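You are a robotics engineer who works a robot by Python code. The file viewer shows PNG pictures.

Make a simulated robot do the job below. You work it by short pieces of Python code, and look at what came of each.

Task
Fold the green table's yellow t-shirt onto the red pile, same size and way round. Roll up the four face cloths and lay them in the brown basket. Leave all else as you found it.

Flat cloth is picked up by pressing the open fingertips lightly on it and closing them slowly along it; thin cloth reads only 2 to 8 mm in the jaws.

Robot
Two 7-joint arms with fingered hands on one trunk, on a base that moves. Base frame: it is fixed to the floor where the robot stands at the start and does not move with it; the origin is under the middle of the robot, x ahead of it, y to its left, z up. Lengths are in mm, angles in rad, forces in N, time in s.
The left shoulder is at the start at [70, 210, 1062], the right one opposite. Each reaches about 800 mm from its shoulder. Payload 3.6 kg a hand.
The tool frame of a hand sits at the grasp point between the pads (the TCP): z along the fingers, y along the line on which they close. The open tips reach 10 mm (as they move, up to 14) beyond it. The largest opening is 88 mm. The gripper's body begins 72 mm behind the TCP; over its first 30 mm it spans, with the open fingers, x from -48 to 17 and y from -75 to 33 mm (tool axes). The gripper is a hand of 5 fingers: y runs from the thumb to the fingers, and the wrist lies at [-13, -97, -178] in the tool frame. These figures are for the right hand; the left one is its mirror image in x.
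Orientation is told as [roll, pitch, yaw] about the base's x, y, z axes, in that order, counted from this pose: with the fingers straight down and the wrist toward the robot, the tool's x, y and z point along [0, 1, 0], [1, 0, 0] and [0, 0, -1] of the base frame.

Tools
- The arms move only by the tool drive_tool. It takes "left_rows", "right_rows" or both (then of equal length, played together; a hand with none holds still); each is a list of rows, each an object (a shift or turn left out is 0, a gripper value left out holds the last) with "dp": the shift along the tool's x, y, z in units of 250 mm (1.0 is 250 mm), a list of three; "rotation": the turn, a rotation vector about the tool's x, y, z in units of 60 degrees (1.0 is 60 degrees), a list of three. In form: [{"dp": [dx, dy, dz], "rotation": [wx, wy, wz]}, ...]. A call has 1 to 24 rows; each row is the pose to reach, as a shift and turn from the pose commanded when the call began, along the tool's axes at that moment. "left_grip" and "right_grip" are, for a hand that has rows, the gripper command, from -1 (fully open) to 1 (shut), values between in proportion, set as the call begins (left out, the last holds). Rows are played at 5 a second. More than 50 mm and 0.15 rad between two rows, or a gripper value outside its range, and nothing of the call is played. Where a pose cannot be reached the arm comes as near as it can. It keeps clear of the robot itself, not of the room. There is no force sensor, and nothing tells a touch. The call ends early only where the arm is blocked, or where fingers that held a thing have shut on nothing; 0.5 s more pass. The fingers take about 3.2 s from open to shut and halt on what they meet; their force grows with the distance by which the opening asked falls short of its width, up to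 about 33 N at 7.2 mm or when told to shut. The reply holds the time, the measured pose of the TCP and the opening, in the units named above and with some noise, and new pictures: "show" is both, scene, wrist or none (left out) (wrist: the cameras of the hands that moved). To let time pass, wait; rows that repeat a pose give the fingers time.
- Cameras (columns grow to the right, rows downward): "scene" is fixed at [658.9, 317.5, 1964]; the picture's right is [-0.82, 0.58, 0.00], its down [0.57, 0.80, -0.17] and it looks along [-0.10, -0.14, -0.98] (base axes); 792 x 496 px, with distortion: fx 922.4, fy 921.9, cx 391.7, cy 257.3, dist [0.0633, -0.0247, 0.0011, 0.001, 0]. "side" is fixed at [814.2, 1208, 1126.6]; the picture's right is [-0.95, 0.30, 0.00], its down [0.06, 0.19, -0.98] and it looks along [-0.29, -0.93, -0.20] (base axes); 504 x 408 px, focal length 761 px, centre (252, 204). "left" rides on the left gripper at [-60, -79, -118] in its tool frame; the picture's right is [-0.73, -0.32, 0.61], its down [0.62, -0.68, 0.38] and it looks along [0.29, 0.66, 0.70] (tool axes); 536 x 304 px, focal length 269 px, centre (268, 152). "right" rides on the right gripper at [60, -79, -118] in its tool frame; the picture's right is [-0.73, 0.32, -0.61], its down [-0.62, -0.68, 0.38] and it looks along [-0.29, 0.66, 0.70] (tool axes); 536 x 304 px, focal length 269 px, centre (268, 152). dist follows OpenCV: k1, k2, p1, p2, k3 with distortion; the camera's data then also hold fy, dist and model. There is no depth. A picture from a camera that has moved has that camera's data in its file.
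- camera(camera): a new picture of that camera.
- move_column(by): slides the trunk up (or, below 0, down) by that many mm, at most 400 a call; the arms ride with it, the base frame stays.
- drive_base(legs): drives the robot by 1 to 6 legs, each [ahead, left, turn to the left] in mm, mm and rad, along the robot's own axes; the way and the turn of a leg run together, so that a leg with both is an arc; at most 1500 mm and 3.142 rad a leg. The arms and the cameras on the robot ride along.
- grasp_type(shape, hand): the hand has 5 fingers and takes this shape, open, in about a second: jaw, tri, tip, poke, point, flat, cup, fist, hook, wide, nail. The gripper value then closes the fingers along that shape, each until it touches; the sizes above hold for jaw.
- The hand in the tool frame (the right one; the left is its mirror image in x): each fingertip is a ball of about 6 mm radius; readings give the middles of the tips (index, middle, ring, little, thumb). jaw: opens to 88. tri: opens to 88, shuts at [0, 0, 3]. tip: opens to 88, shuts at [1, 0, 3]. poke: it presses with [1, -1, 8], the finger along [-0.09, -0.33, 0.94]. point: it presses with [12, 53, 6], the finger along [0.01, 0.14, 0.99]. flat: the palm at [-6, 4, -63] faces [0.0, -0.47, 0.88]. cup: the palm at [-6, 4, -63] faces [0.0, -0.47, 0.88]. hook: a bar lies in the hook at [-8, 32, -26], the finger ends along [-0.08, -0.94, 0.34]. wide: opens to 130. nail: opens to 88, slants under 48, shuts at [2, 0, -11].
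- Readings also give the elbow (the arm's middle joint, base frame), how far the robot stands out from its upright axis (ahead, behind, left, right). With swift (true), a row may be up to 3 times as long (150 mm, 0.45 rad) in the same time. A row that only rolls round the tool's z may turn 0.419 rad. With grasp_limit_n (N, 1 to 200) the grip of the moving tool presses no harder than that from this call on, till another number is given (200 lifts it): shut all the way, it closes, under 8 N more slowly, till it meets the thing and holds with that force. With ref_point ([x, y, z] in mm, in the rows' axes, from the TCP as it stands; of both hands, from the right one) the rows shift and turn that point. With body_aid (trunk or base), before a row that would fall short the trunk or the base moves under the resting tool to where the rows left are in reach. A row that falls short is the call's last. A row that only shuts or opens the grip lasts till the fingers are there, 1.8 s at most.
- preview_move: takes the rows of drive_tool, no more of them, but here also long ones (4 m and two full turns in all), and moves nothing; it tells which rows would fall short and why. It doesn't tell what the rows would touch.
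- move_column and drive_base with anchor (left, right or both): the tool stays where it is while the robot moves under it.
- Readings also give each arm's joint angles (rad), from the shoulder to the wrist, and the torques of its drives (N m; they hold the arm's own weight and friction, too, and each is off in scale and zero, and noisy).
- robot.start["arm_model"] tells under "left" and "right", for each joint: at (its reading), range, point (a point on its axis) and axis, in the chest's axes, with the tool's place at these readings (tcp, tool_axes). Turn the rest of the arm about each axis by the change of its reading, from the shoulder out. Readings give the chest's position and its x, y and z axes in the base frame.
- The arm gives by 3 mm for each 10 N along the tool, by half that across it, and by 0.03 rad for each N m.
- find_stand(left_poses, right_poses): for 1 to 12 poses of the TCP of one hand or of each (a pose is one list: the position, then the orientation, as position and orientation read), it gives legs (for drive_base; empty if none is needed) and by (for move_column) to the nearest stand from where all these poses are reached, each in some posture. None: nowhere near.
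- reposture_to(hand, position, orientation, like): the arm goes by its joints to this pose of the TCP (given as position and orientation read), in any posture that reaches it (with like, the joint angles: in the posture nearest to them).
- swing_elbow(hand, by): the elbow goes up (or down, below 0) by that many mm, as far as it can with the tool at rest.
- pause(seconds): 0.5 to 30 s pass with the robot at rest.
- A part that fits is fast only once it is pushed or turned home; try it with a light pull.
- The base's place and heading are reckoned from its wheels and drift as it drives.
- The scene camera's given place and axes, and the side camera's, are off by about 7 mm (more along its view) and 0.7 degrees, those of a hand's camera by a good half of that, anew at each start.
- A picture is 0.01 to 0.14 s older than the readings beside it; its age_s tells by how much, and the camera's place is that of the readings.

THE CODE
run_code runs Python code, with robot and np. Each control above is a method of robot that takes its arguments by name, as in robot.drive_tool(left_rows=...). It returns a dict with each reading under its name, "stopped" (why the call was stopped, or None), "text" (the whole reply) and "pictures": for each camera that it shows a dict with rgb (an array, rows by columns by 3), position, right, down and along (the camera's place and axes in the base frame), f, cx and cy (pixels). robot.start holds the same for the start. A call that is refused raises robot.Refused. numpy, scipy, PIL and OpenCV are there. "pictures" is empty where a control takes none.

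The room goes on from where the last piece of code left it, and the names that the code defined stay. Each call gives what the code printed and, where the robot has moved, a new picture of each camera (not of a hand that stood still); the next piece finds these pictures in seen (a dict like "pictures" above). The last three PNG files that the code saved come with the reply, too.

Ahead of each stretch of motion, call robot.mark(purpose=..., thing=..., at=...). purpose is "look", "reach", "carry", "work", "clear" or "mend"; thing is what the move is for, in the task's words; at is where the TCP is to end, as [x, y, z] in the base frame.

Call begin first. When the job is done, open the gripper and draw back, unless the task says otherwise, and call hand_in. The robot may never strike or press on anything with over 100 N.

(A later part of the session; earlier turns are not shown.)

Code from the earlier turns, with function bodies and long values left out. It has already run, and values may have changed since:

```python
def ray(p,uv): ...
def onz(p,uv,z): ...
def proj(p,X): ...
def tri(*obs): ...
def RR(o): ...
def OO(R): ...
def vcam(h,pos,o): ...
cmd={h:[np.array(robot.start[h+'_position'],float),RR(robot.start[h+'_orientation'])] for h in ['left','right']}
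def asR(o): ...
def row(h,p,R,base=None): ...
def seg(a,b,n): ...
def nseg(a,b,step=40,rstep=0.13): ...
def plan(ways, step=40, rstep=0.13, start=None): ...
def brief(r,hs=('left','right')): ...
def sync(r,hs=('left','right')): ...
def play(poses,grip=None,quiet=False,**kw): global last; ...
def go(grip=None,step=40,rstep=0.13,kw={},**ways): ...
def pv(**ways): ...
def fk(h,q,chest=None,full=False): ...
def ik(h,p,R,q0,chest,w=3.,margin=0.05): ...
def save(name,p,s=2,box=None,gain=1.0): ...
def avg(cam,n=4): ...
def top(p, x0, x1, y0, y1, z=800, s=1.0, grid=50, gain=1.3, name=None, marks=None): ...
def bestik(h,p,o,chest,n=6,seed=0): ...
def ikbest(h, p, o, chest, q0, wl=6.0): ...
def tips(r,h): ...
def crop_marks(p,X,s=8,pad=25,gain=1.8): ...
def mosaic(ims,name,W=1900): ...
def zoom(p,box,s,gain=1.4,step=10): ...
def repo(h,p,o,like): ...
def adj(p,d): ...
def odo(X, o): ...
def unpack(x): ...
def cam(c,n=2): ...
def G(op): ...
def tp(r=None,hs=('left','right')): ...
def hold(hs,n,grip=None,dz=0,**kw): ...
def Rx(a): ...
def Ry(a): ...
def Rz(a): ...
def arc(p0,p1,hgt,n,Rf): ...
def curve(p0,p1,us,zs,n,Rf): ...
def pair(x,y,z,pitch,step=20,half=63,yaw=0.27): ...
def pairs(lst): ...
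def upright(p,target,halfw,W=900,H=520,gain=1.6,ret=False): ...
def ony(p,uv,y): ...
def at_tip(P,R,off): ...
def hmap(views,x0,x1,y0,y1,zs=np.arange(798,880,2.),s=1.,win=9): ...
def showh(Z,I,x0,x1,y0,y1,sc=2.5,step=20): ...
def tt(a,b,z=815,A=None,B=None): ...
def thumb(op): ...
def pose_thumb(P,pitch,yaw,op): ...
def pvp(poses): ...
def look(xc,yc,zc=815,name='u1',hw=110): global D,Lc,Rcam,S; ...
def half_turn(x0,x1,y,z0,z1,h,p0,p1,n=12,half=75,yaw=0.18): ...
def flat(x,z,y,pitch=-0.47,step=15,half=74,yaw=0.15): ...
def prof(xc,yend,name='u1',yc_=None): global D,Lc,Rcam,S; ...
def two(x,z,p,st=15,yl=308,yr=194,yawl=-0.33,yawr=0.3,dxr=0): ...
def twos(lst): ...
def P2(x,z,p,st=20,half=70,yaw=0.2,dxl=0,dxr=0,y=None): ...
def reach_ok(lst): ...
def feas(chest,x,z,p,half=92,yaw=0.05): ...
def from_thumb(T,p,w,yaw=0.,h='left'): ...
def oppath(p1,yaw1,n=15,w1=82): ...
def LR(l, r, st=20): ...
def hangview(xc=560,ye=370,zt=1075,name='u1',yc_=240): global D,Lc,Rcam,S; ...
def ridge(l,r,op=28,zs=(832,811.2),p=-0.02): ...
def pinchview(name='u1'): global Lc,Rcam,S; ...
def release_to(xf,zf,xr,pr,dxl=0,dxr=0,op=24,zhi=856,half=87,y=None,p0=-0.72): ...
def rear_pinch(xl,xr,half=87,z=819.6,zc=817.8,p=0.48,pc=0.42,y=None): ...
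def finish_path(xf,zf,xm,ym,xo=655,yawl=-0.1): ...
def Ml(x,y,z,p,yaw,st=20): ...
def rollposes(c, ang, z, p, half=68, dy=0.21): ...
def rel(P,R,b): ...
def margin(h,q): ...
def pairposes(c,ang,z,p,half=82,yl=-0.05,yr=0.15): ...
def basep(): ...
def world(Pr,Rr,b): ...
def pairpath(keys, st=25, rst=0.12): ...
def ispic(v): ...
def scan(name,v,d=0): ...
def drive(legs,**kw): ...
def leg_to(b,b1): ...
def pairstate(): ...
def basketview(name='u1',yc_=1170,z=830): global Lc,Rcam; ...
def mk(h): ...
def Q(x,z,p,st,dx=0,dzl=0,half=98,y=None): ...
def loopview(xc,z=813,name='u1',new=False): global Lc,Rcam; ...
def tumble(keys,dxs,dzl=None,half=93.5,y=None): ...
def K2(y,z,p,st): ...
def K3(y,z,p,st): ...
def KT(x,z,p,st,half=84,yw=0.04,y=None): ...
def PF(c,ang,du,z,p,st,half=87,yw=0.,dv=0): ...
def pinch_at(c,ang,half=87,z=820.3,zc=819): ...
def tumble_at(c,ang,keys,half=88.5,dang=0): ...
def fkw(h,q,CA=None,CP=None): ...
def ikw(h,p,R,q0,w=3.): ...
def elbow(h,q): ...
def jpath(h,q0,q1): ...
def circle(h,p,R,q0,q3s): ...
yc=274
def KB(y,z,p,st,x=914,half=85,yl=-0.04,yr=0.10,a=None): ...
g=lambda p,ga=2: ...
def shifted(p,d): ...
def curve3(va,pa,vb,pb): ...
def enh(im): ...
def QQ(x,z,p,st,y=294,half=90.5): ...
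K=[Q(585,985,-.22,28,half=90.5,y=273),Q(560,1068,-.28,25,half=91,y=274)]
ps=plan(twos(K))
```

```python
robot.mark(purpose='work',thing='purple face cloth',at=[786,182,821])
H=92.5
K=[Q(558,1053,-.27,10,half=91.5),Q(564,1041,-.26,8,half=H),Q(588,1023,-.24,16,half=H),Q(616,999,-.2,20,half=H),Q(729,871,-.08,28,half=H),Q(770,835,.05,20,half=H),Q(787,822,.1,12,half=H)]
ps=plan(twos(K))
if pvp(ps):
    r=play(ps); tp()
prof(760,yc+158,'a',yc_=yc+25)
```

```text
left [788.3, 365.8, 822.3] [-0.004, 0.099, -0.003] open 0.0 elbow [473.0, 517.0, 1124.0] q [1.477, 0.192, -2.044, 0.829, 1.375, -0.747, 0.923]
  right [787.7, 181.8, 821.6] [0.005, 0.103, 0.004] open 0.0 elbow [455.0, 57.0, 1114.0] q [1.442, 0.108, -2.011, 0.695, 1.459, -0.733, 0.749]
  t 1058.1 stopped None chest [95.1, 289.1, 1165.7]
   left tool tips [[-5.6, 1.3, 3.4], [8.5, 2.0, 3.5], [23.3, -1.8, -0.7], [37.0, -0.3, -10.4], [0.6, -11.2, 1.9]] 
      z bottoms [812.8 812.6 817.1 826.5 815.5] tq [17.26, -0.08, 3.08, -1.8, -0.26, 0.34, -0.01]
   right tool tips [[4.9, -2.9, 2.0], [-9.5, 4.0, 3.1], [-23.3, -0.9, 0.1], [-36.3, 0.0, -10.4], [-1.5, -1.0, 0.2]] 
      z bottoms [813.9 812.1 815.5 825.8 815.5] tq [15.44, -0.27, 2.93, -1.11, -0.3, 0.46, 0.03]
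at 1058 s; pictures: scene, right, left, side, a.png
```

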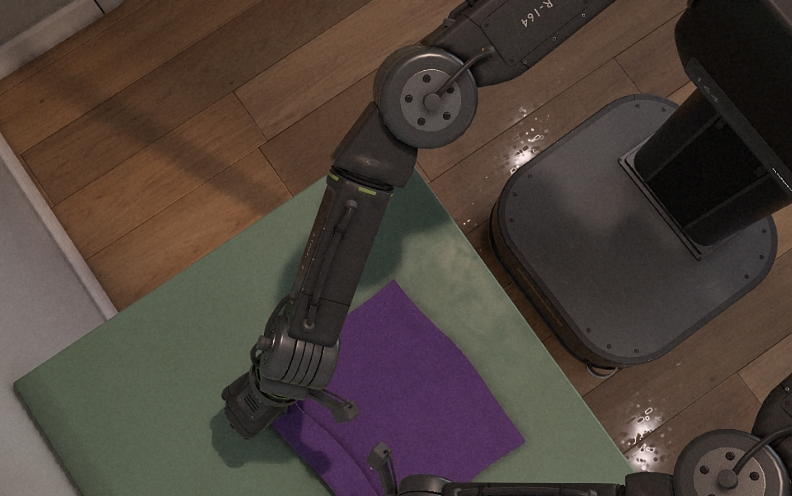

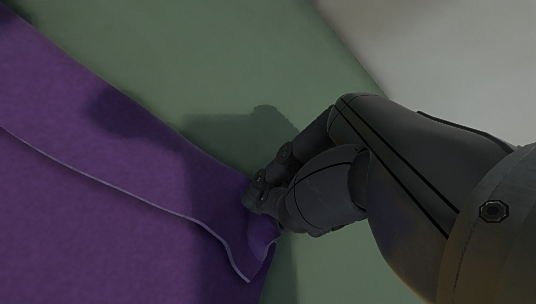

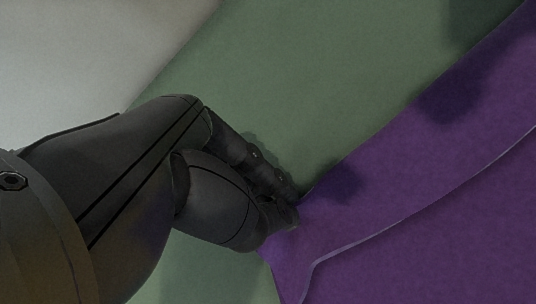

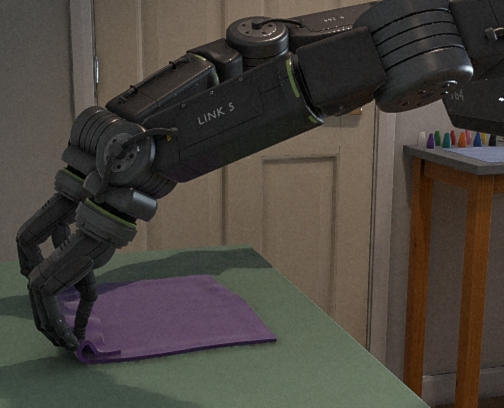

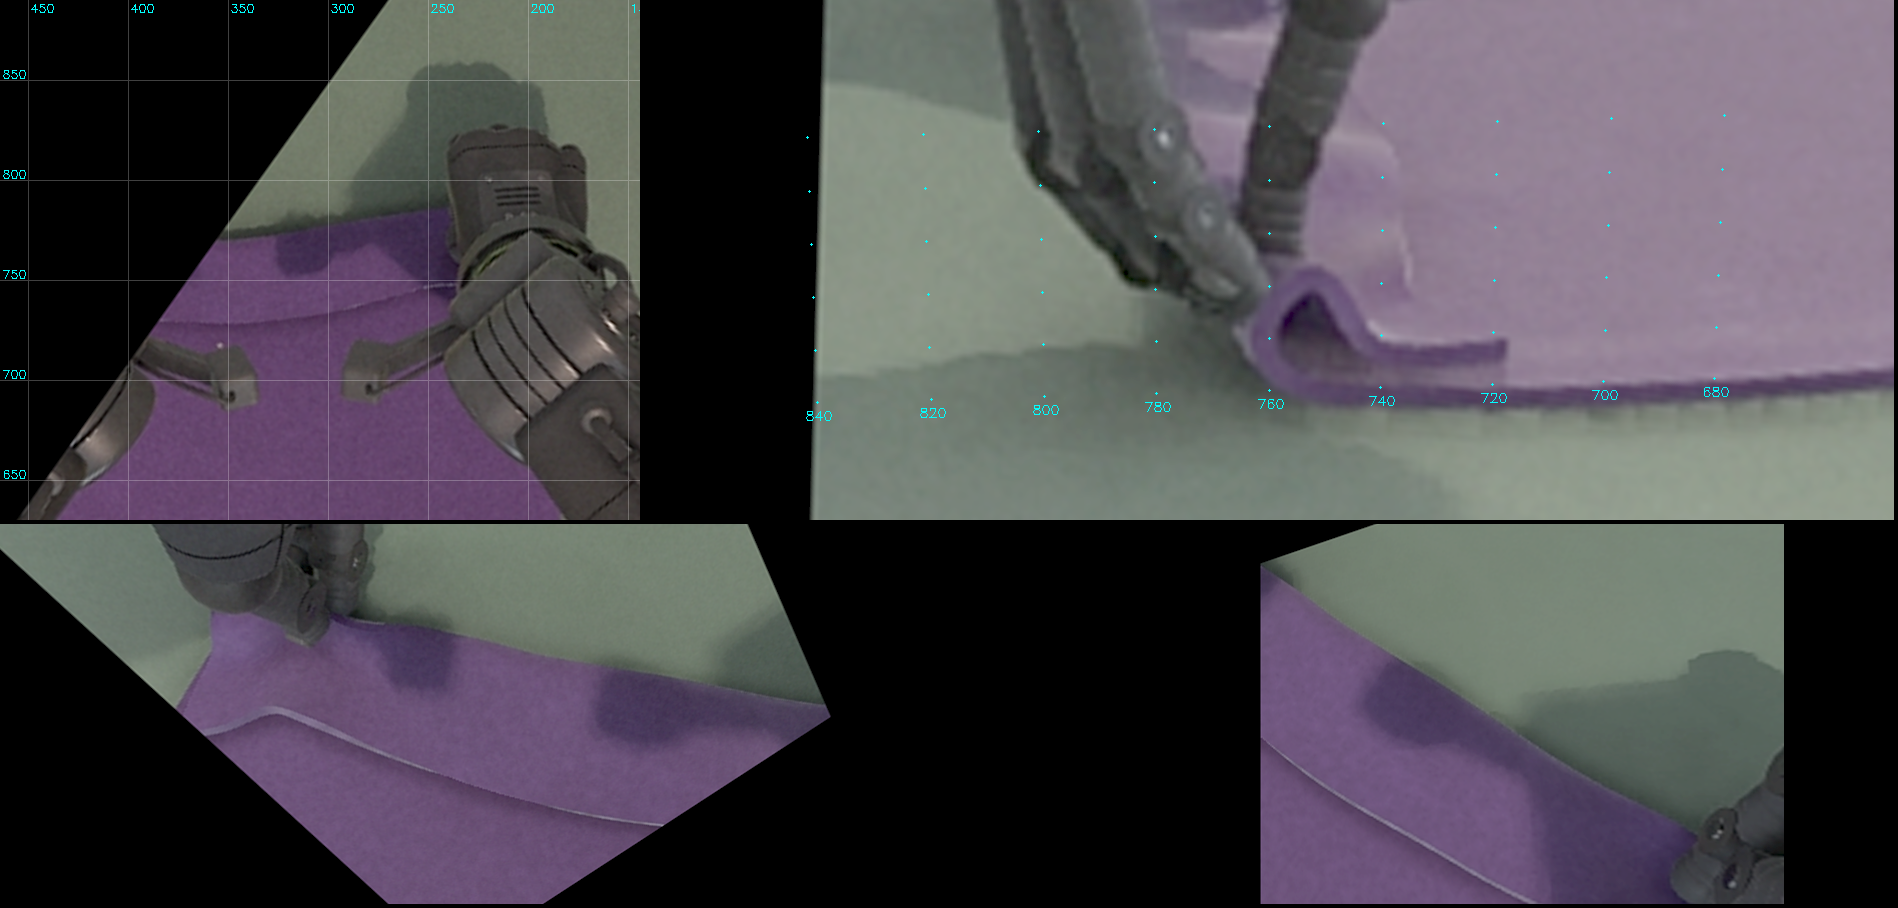

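```python
robot.mark(purpose='work',thing='purple face cloth',at=[708,182,822])
keys=[(784,838,-.17,12),(773,848,-.47,12),(754,849,-.72,12),(733,843,-.79,11),(718,834,-.78,10),(708,823,-.72,8)]
ps=tumble(keys,[0]*6,half=92.5)
if pvp(ps):
    r=play(ps); tp()
prof(715,yc+158,'a',yc_=yc+25)
loopview(720,815,'b')
```

```text
left [708.9, 366.0, 823.4] [-0.002, -0.724, 0.0] open 0.0 elbow [437.0, 606.0, 1061.0] q [1.239, 0.487, -2.028, 1.613, -0.328, -1.278, 2.115]
  right [707.9, 182.1, 823.5] [0.002, -0.721, 0.004] open 0.0 elbow [416.0, -47.0, 1065.0] q [1.262, 0.459, -2.053, 1.58, -0.349, -1.196, 2.133]
  t 1062.0 stopped None chest [93.7, 289.0, 1164.9]
   left tool tips [[-6.6, 2.9, 4.3], [10.0, 3.1, 5.6], [23.3, -1.8, -0.7], [37.0, -0.3, -10.4], [-0.9, -6.9, 2.3]] 
      z bottoms [816.1 815.2 816.7 824.9 811.1] tq [12.25, 1.48, 4.12, 0.31, -0.47, -0.13, 0.0]
   right tool tips [[4.9, -2.9, 2.0], [-10.3, 4.4, 3.2], [-23.3, -0.9, 0.1], [-36.3, 0.0, -10.4], [-1.5, -1.0, 0.2]] 
      z bottoms [814.1 818.  816.8 825.3 816.7] tq [11.71, 0.06, 5.41, 0.66, -0.47, -0.34, 0.06]
at 1062 s; pictures: scene, right, left, side, a.png, b.png
```

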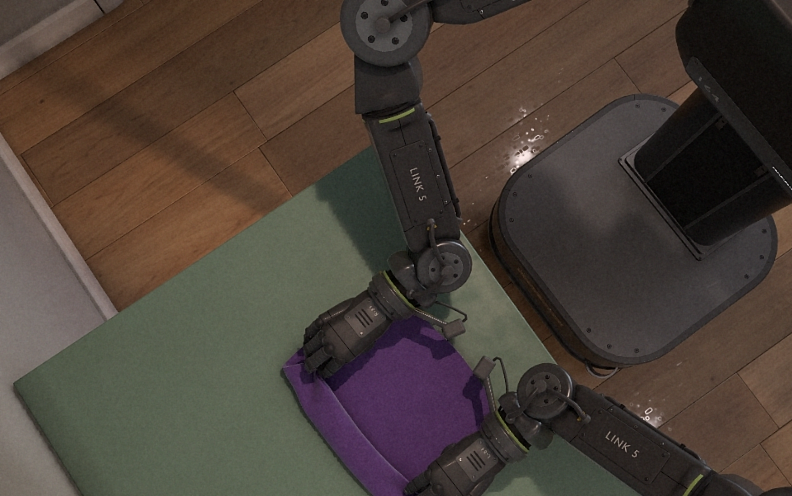

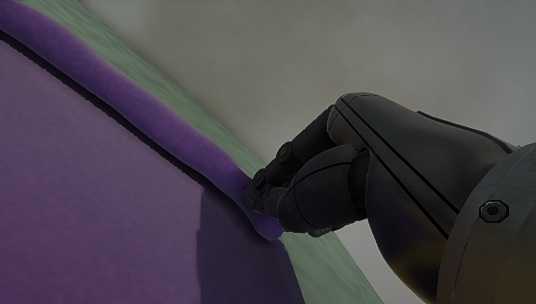

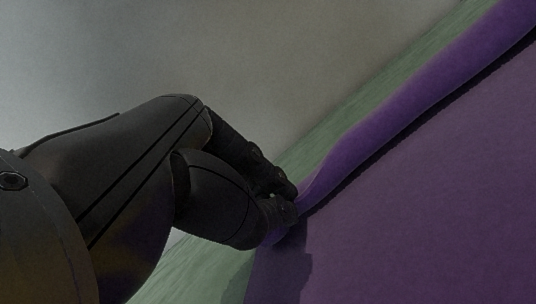

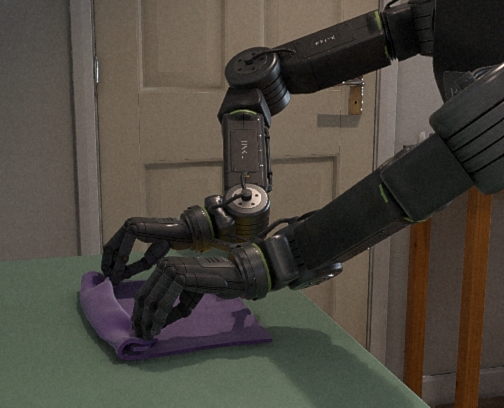

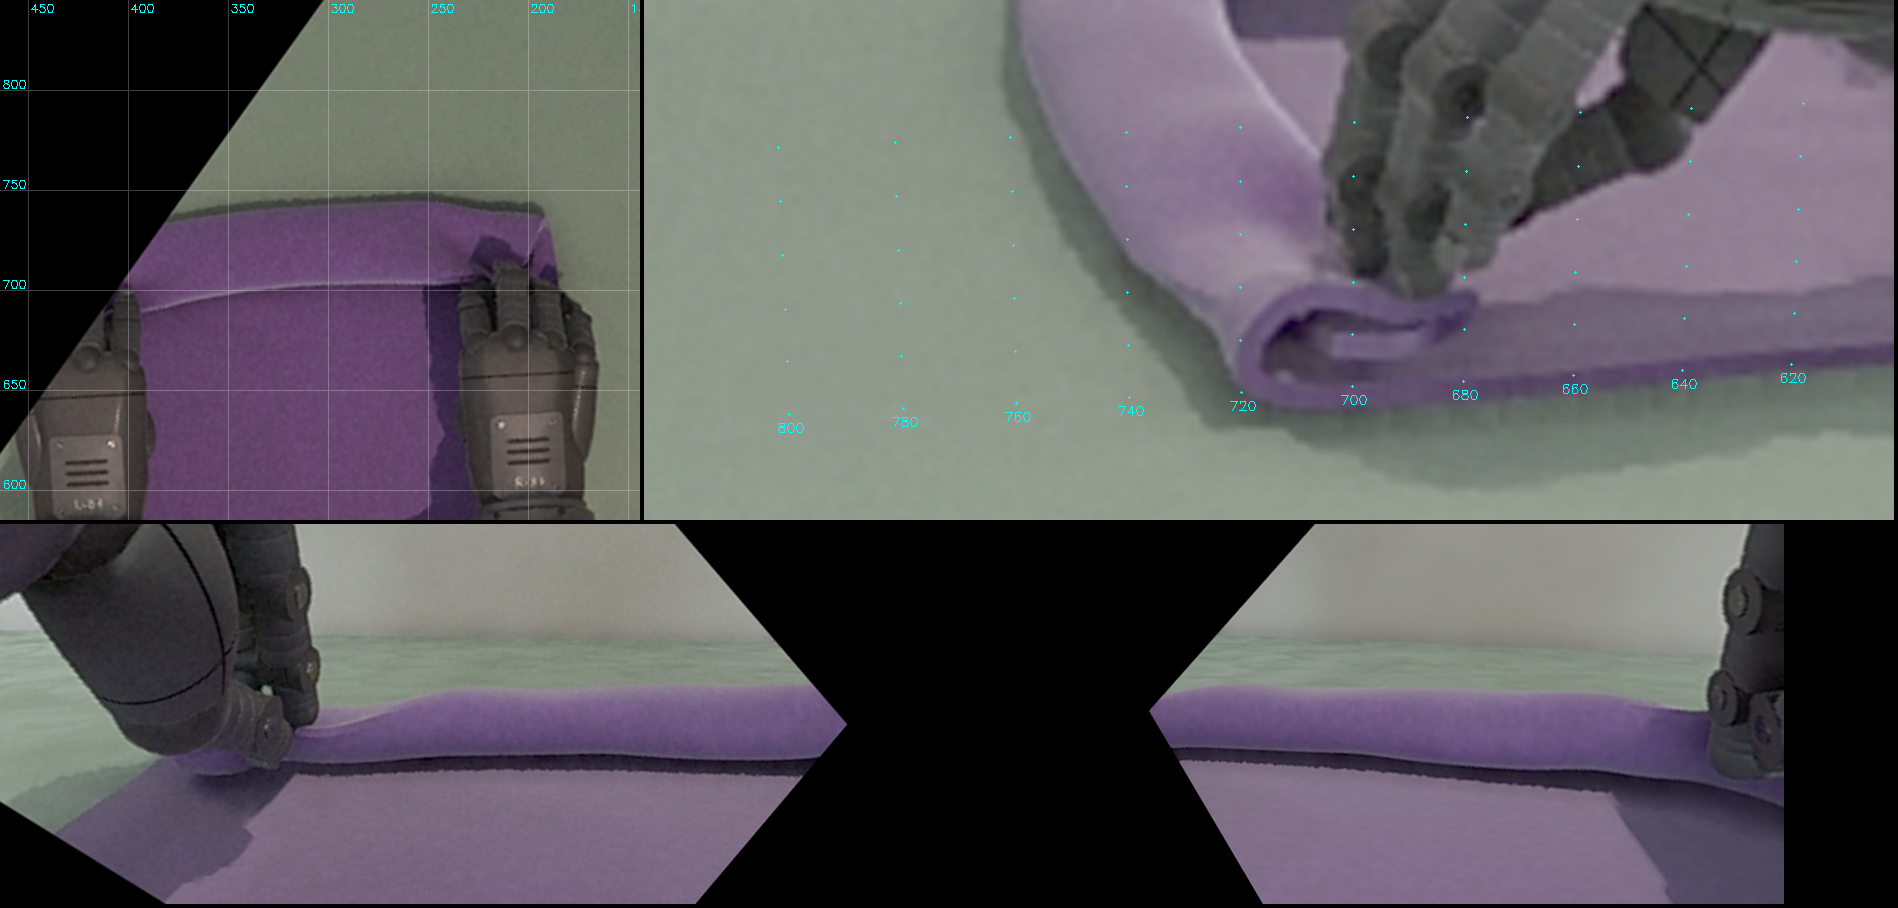

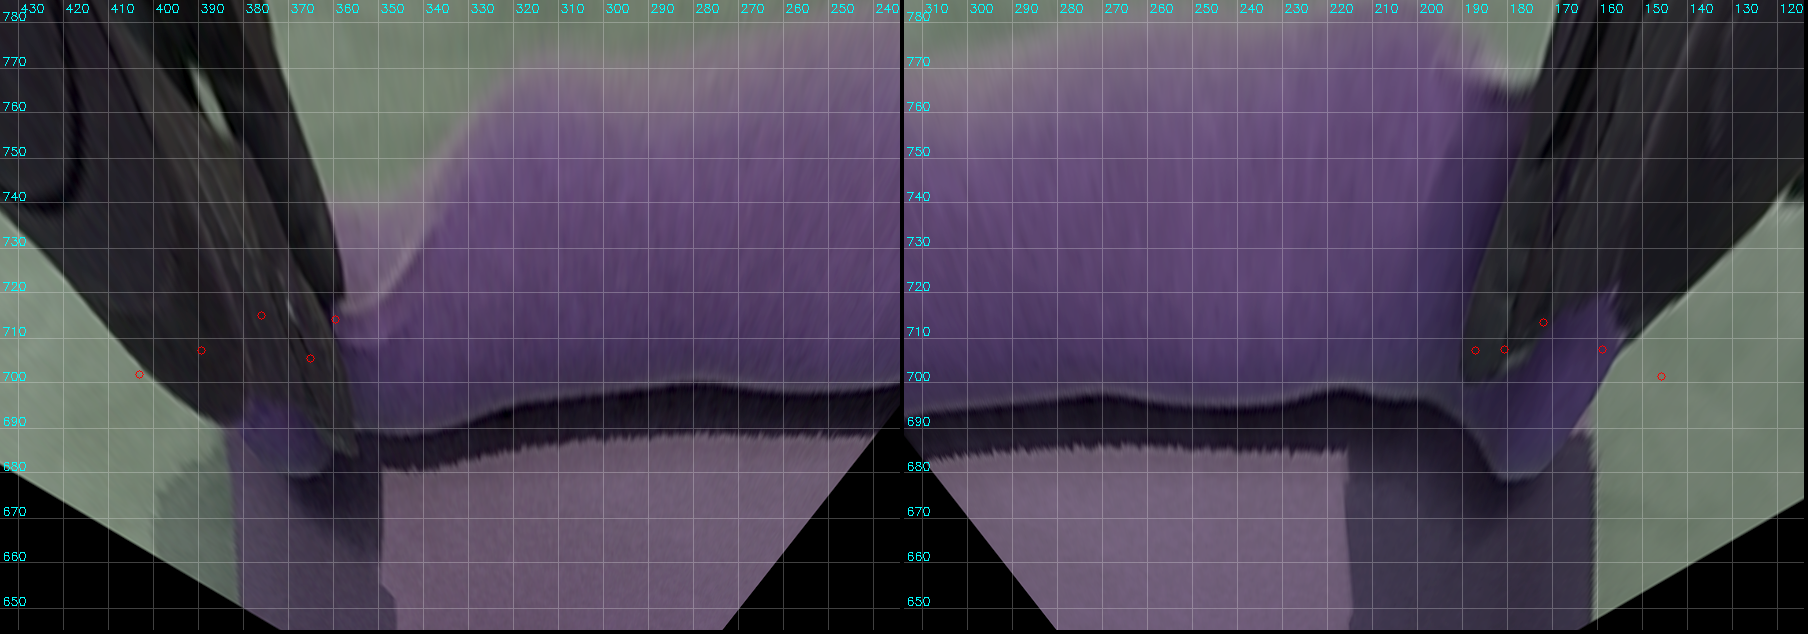

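```python
robot.mark(purpose='reach',thing='purple face cloth',at=[748,187,857])
b=basep();drive([leg_to(b,(b[0]+38,b[1]-1.5,b[2]))],anchor='both')
print(cmd['left'][0],cmd['right'][0])
ps=release_to(708,823,745,.48,zhi=862,half=87,p0=-0.72)
if pvp(ps):
    r=play(ps,{'left':G(26),'right':G(26)})
prof(715,yc+158,'a',yc_=yc+25)
loopview(720,815,'b')
```

```text
base [123.1, 286.6, -0.037] stopped None t 1063.8
[708.  366.5 822.7] [706.8 181.7 823. ]
  left [748.6, 360.8, 857.1] [0.0, 0.482, 0.0] open 28.1 elbow [508.0, 539.0, 1126.0] q [1.456, 0.276, -1.735, 0.949, 1.477, -1.222, 0.754]
  right [748.5, 187.0, 857.2] [0.0, 0.48, -0.002] open 25.4 elbow [491.0, 34.0, 1125.0] q [1.454, 0.187, -1.744, 0.838, 1.511, -1.213, 0.648]
  t 1067.6 stopped None chest [132.0, 287.8, 1165.5]
at 1068 s; pictures: scene, right, left, side, a.png, b.png
```

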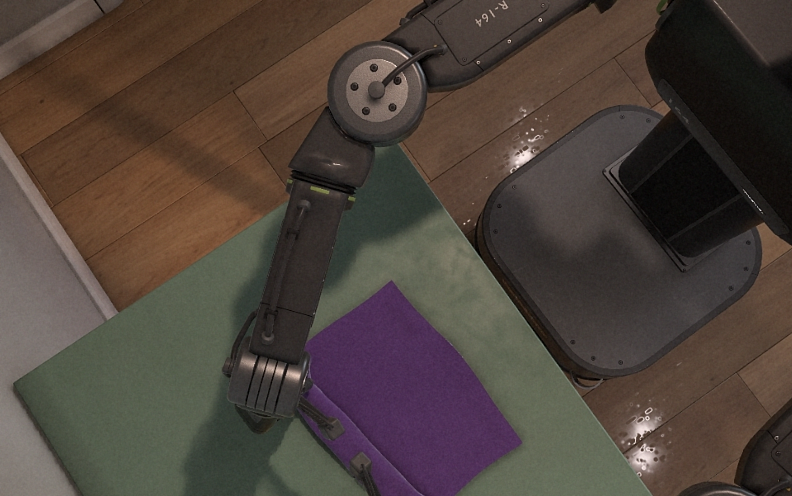

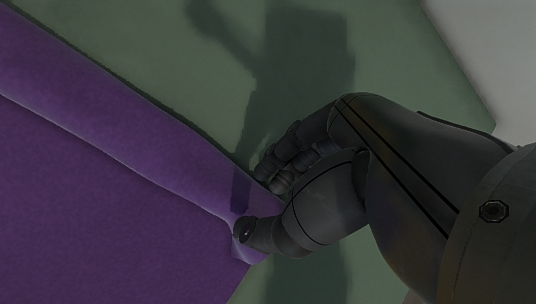

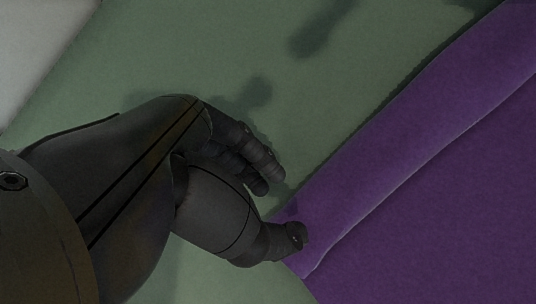

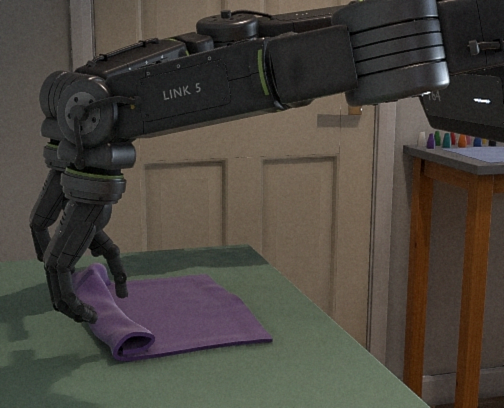

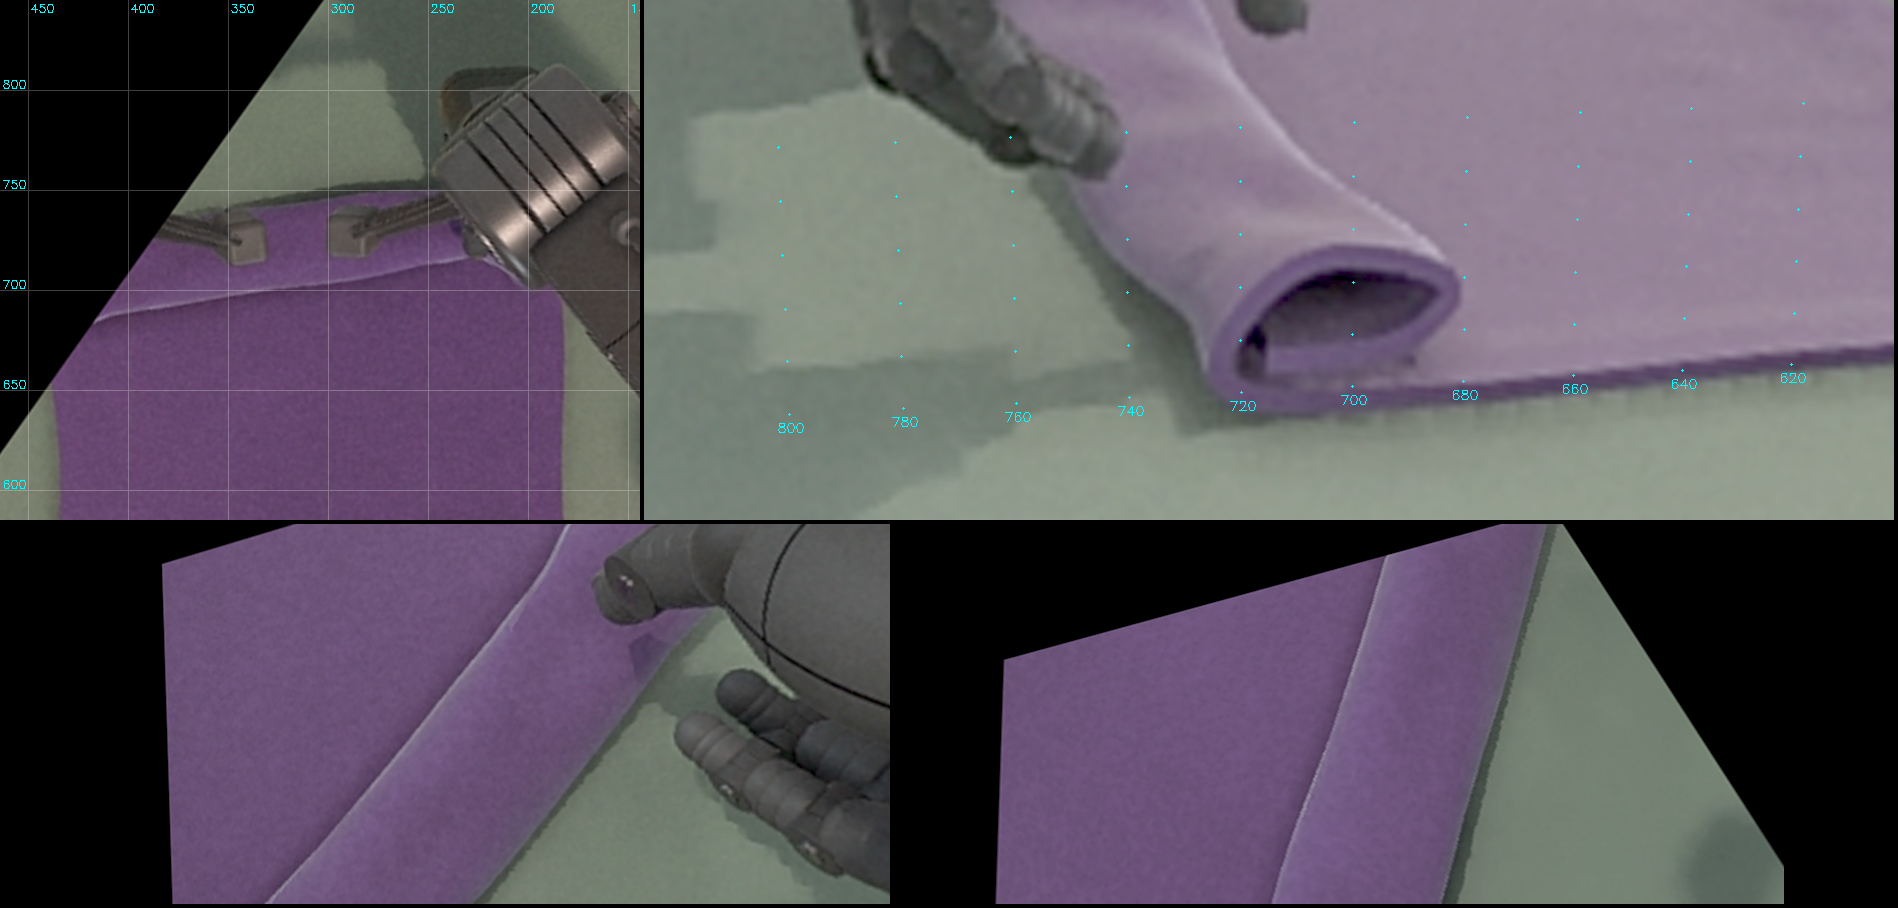

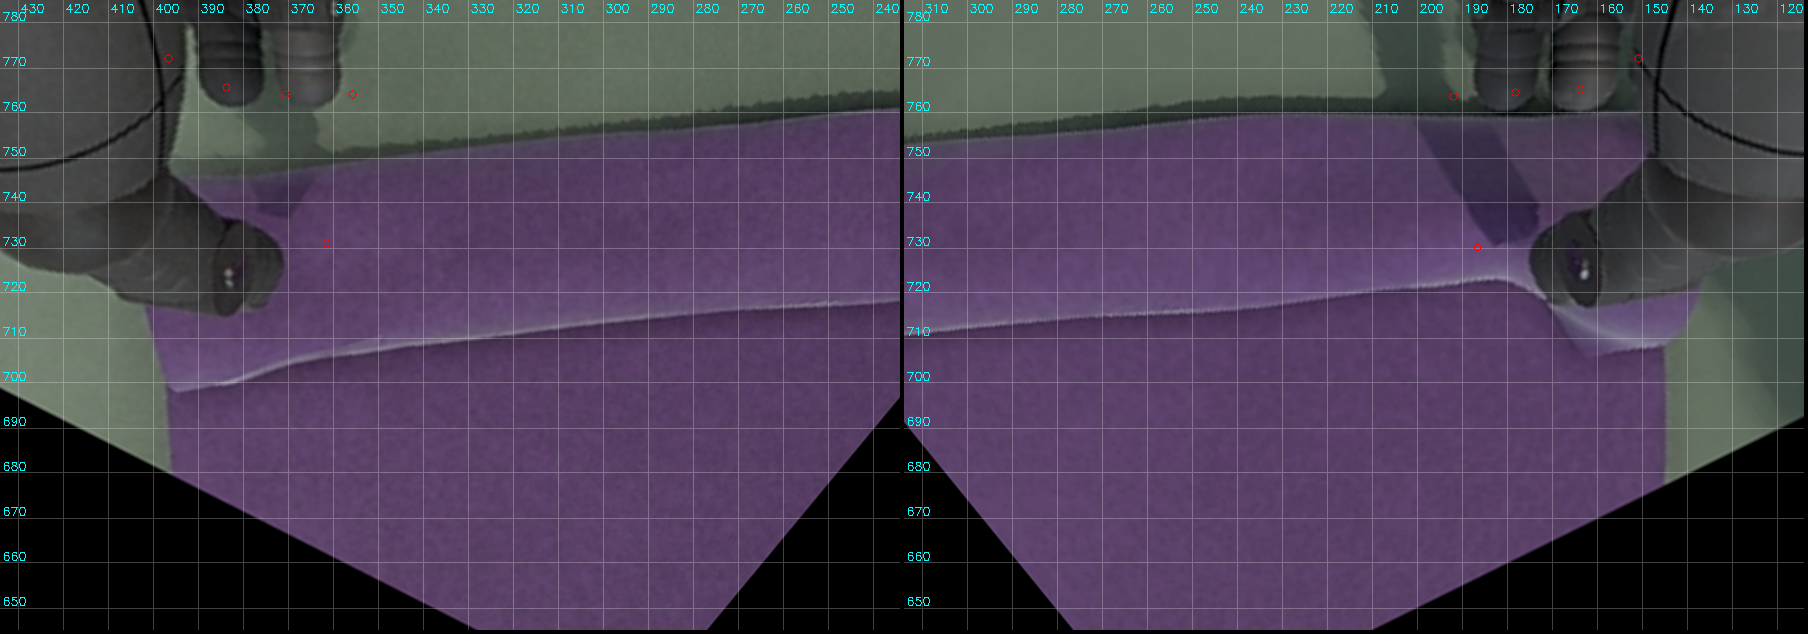

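```python
yc=271
robot.mark(purpose='work',thing='purple face cloth',at=[680,184,827])
r=rear_pinch(742,753,half=87,z=819,zc=817)
pinchview('a')
```

```text
left [742.2, 357.4, 817.9] [0.002, 0.419, 0.0] open 0.0 elbow [504.0, 545.0, 1107.0] q [1.395, 0.295, -1.763, 1.018, 1.372, -1.119, 0.845]
  right [753.4, 183.7, 817.4] [0.0, 0.421, -0.003] open 0.0 elbow [488.0, 36.0, 1103.0] q [1.382, 0.182, -1.754, 0.815, 1.436, -1.103, 0.665]
  t 1070.9 stopped None chest [131.5, 287.6, 1165.5]
   left tool tips [[-6.4, 4.4, 3.7], [9.8, 0.7, 5.3], [23.4, -1.5, -0.2], [35.3, 0.4, -9.6], [-0.4, -10.6, 4.6]] 
      z bottoms [806.7 806.8 812.7 820.6 812. ] tq [15.48, 1.16, 3.23, -0.34, -0.22, -0.01, -0.06]
   right tool tips [[5.7, 5.1, 4.0], [-9.6, 2.7, 4.6], [-22.9, -0.7, 1.3], [-36.2, -0.1, -10.2], [0.8, -8.8, 4.0]] 
      z bottoms [805.7 806.1 810.5 820.8 811.3] tq [15.32, -0.46, 3.42, -0.75, -0.11, 0.12, -0.06]
at 1071 s; pictures: scene, right, left, side, a.png
```

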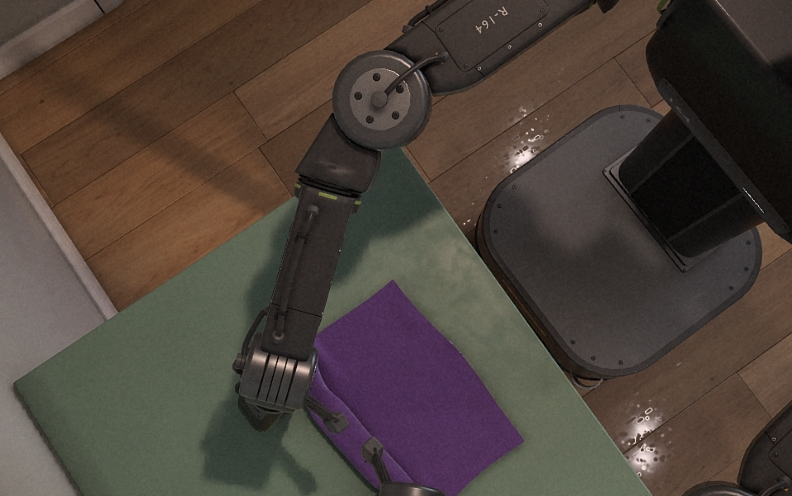

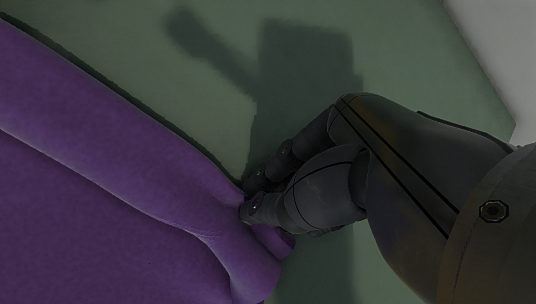

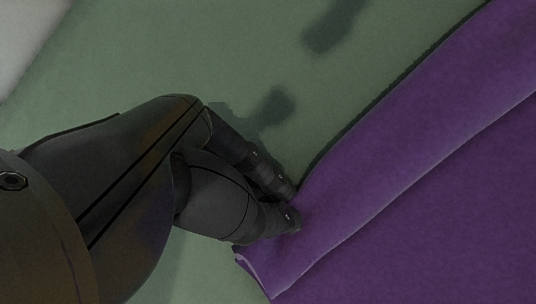

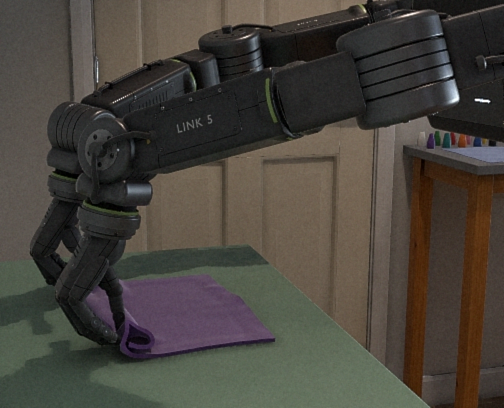

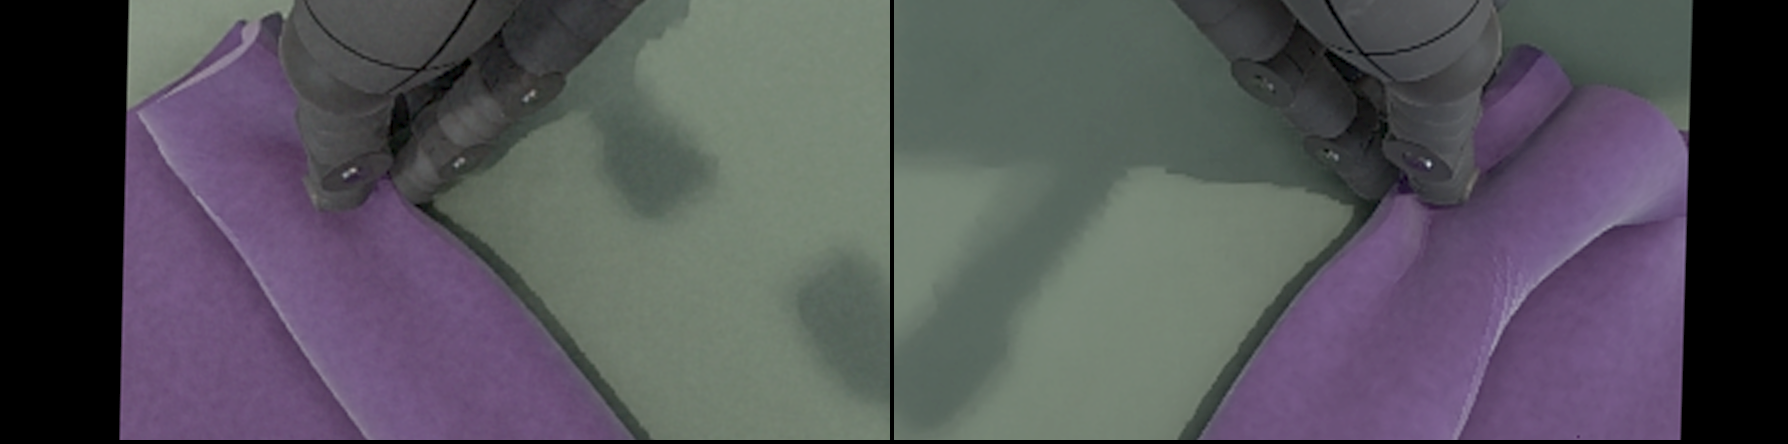

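```python
x=747.5
keys=[(x+1,828,.15,12),(x-6,840,-.27,12),(x-20,849,-.7,12),(x-37,849,-.84,11),(x-51,842,-.86,11),(x-62,834,-.86,10),(x-72,825,-.84,8)]
ps=tumble(keys,[5.5,5.3,5,4.5,4,3.5,3],half=88)
if pvp(ps):
    r=play(ps); tp()
prof(690,yc+161,'a',yc_=yc+28)
```

```text
left [672.3, 359.0, 825.7] [0.003, -0.839, -0.004] open 0.0 elbow [405.0, 636.0, 978.0] q [0.81, 0.6, -1.646, 1.813, -0.731, -1.381, 1.857]
  right [679.0, 183.4, 825.4] [0.0, -0.843, 0.0] open 0.0 elbow [399.0, -79.0, 1001.0] q [0.944, 0.585, -1.787, 1.77, -0.688, -1.333, 1.957]
  t 1075.0 stopped None chest [130.1, 287.6, 1165.1]
   left tool tips [[-6.4, 4.4, 3.7], [9.7, 2.8, 4.7], [23.4, -1.5, -0.2], [35.3, 0.4, -9.6], [0.2, -5.8, 3.1]] 
      z bottoms [820.5 818.7 818.8 826.5 813.3] tq [9.92, 2.6, 3.96, 1.8, -0.54, -0.42, -0.08]
   right tool tips [[6.7, 3.9, 4.7], [-9.9, 1.6, 3.6], [-22.9, -0.7, 1.3], [-36.2, -0.1, -10.2], [-1.4, -6.6, 3.2]] 
      z bottoms [819.2 818.2 818.  826.1 812.3] tq [9.23, 2.04, 3.97, 2.2, -0.37, -0.4, -0.03]
at 1075 s; pictures: scene, right, left, side, a.png
```

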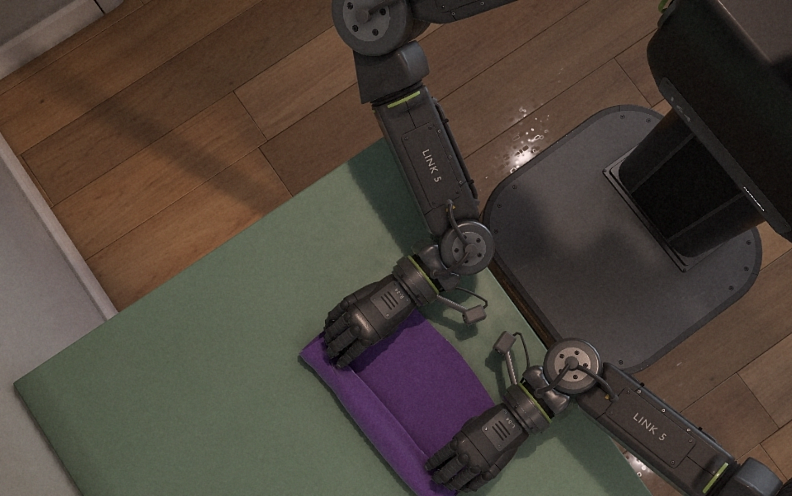

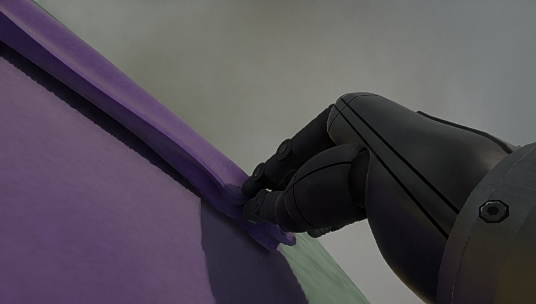

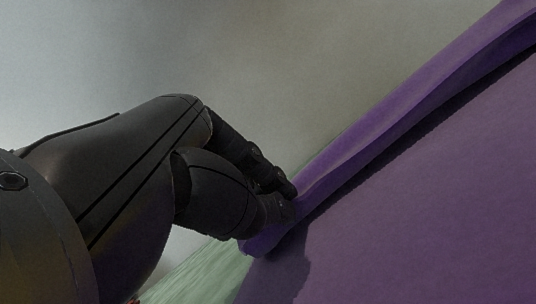

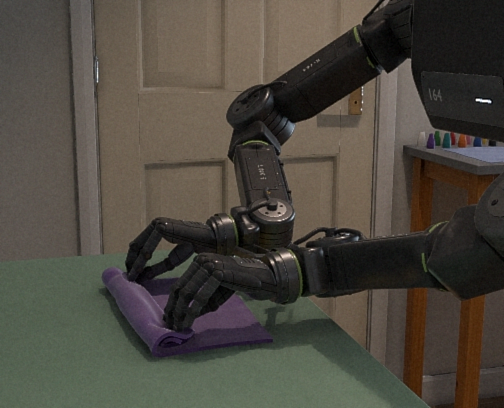

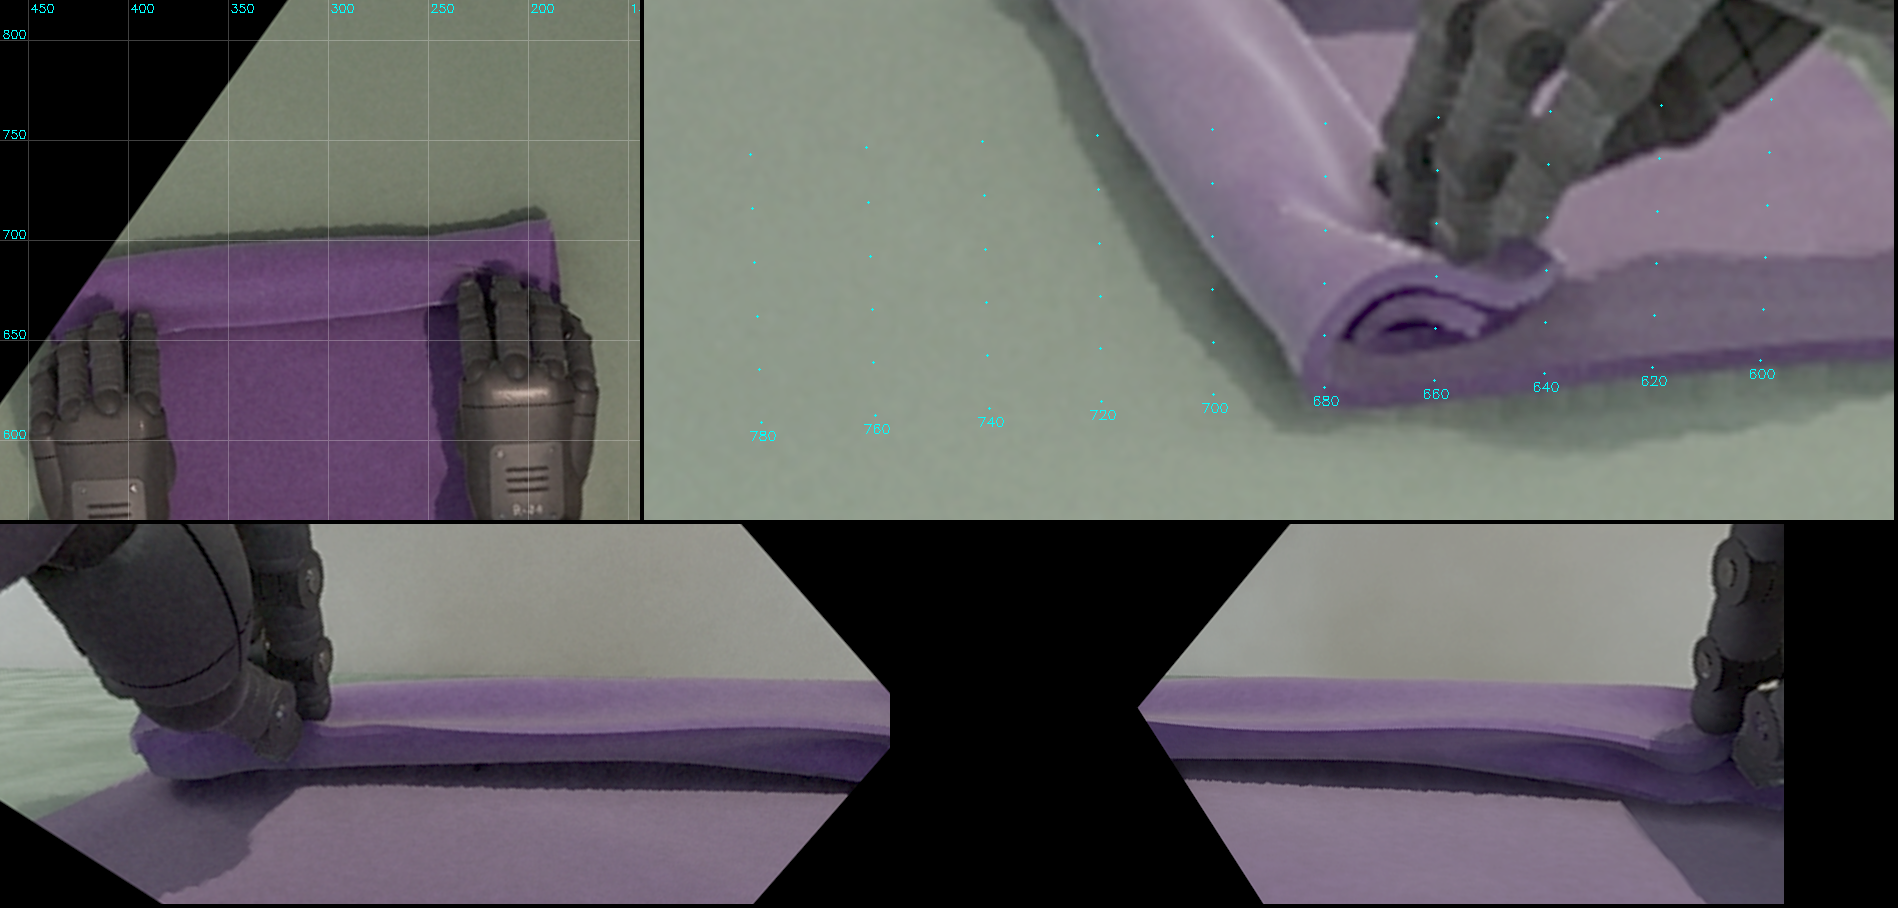

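```python
robot.mark(purpose='reach',thing='purple face cloth',at=[712,184,863])
b=basep();drive([leg_to(b,(b[0]-44,b[1]+1.5,b[2]))],anchor='both')
print(cmd['left'][0],cmd['right'][0])
xf=(cmd['left'][0][0]+cmd['right'][0][0])/2
ps=release_to(xf,825,708,.48,zhi=868,half=87,p0=-0.84)
if pvp(ps):
    r=play(ps,{'left':G(26),'right':G(26)})
prof(690,yc+161,'a',yc_=yc+28)
loopview(690,817,'b')
```

```text
base [81.9, 286.1, -0.039] stopped None t 1076.8
[672.1 359.1 825.3] [677.8 183.8 825.2]
  left [711.6, 357.5, 862.6] [-0.002, 0.484, -0.002] open 27.7 elbow [462.0, 530.0, 1105.0] q [1.37, 0.241, -1.51, 0.88, 1.307, -1.326, 0.698]
  right [711.5, 184.8, 863.1] [0.002, 0.484, 0.002] open 26.5 elbow [445.0, 41.0, 1106.0] q [1.374, 0.173, -1.501, 0.777, 1.318, -1.316, 0.585]
  t 1080.7 stopped None chest [87.6, 289.3, 1164.3]
at 1081 s; pictures: scene, right, left, side, a.png, b.png
```

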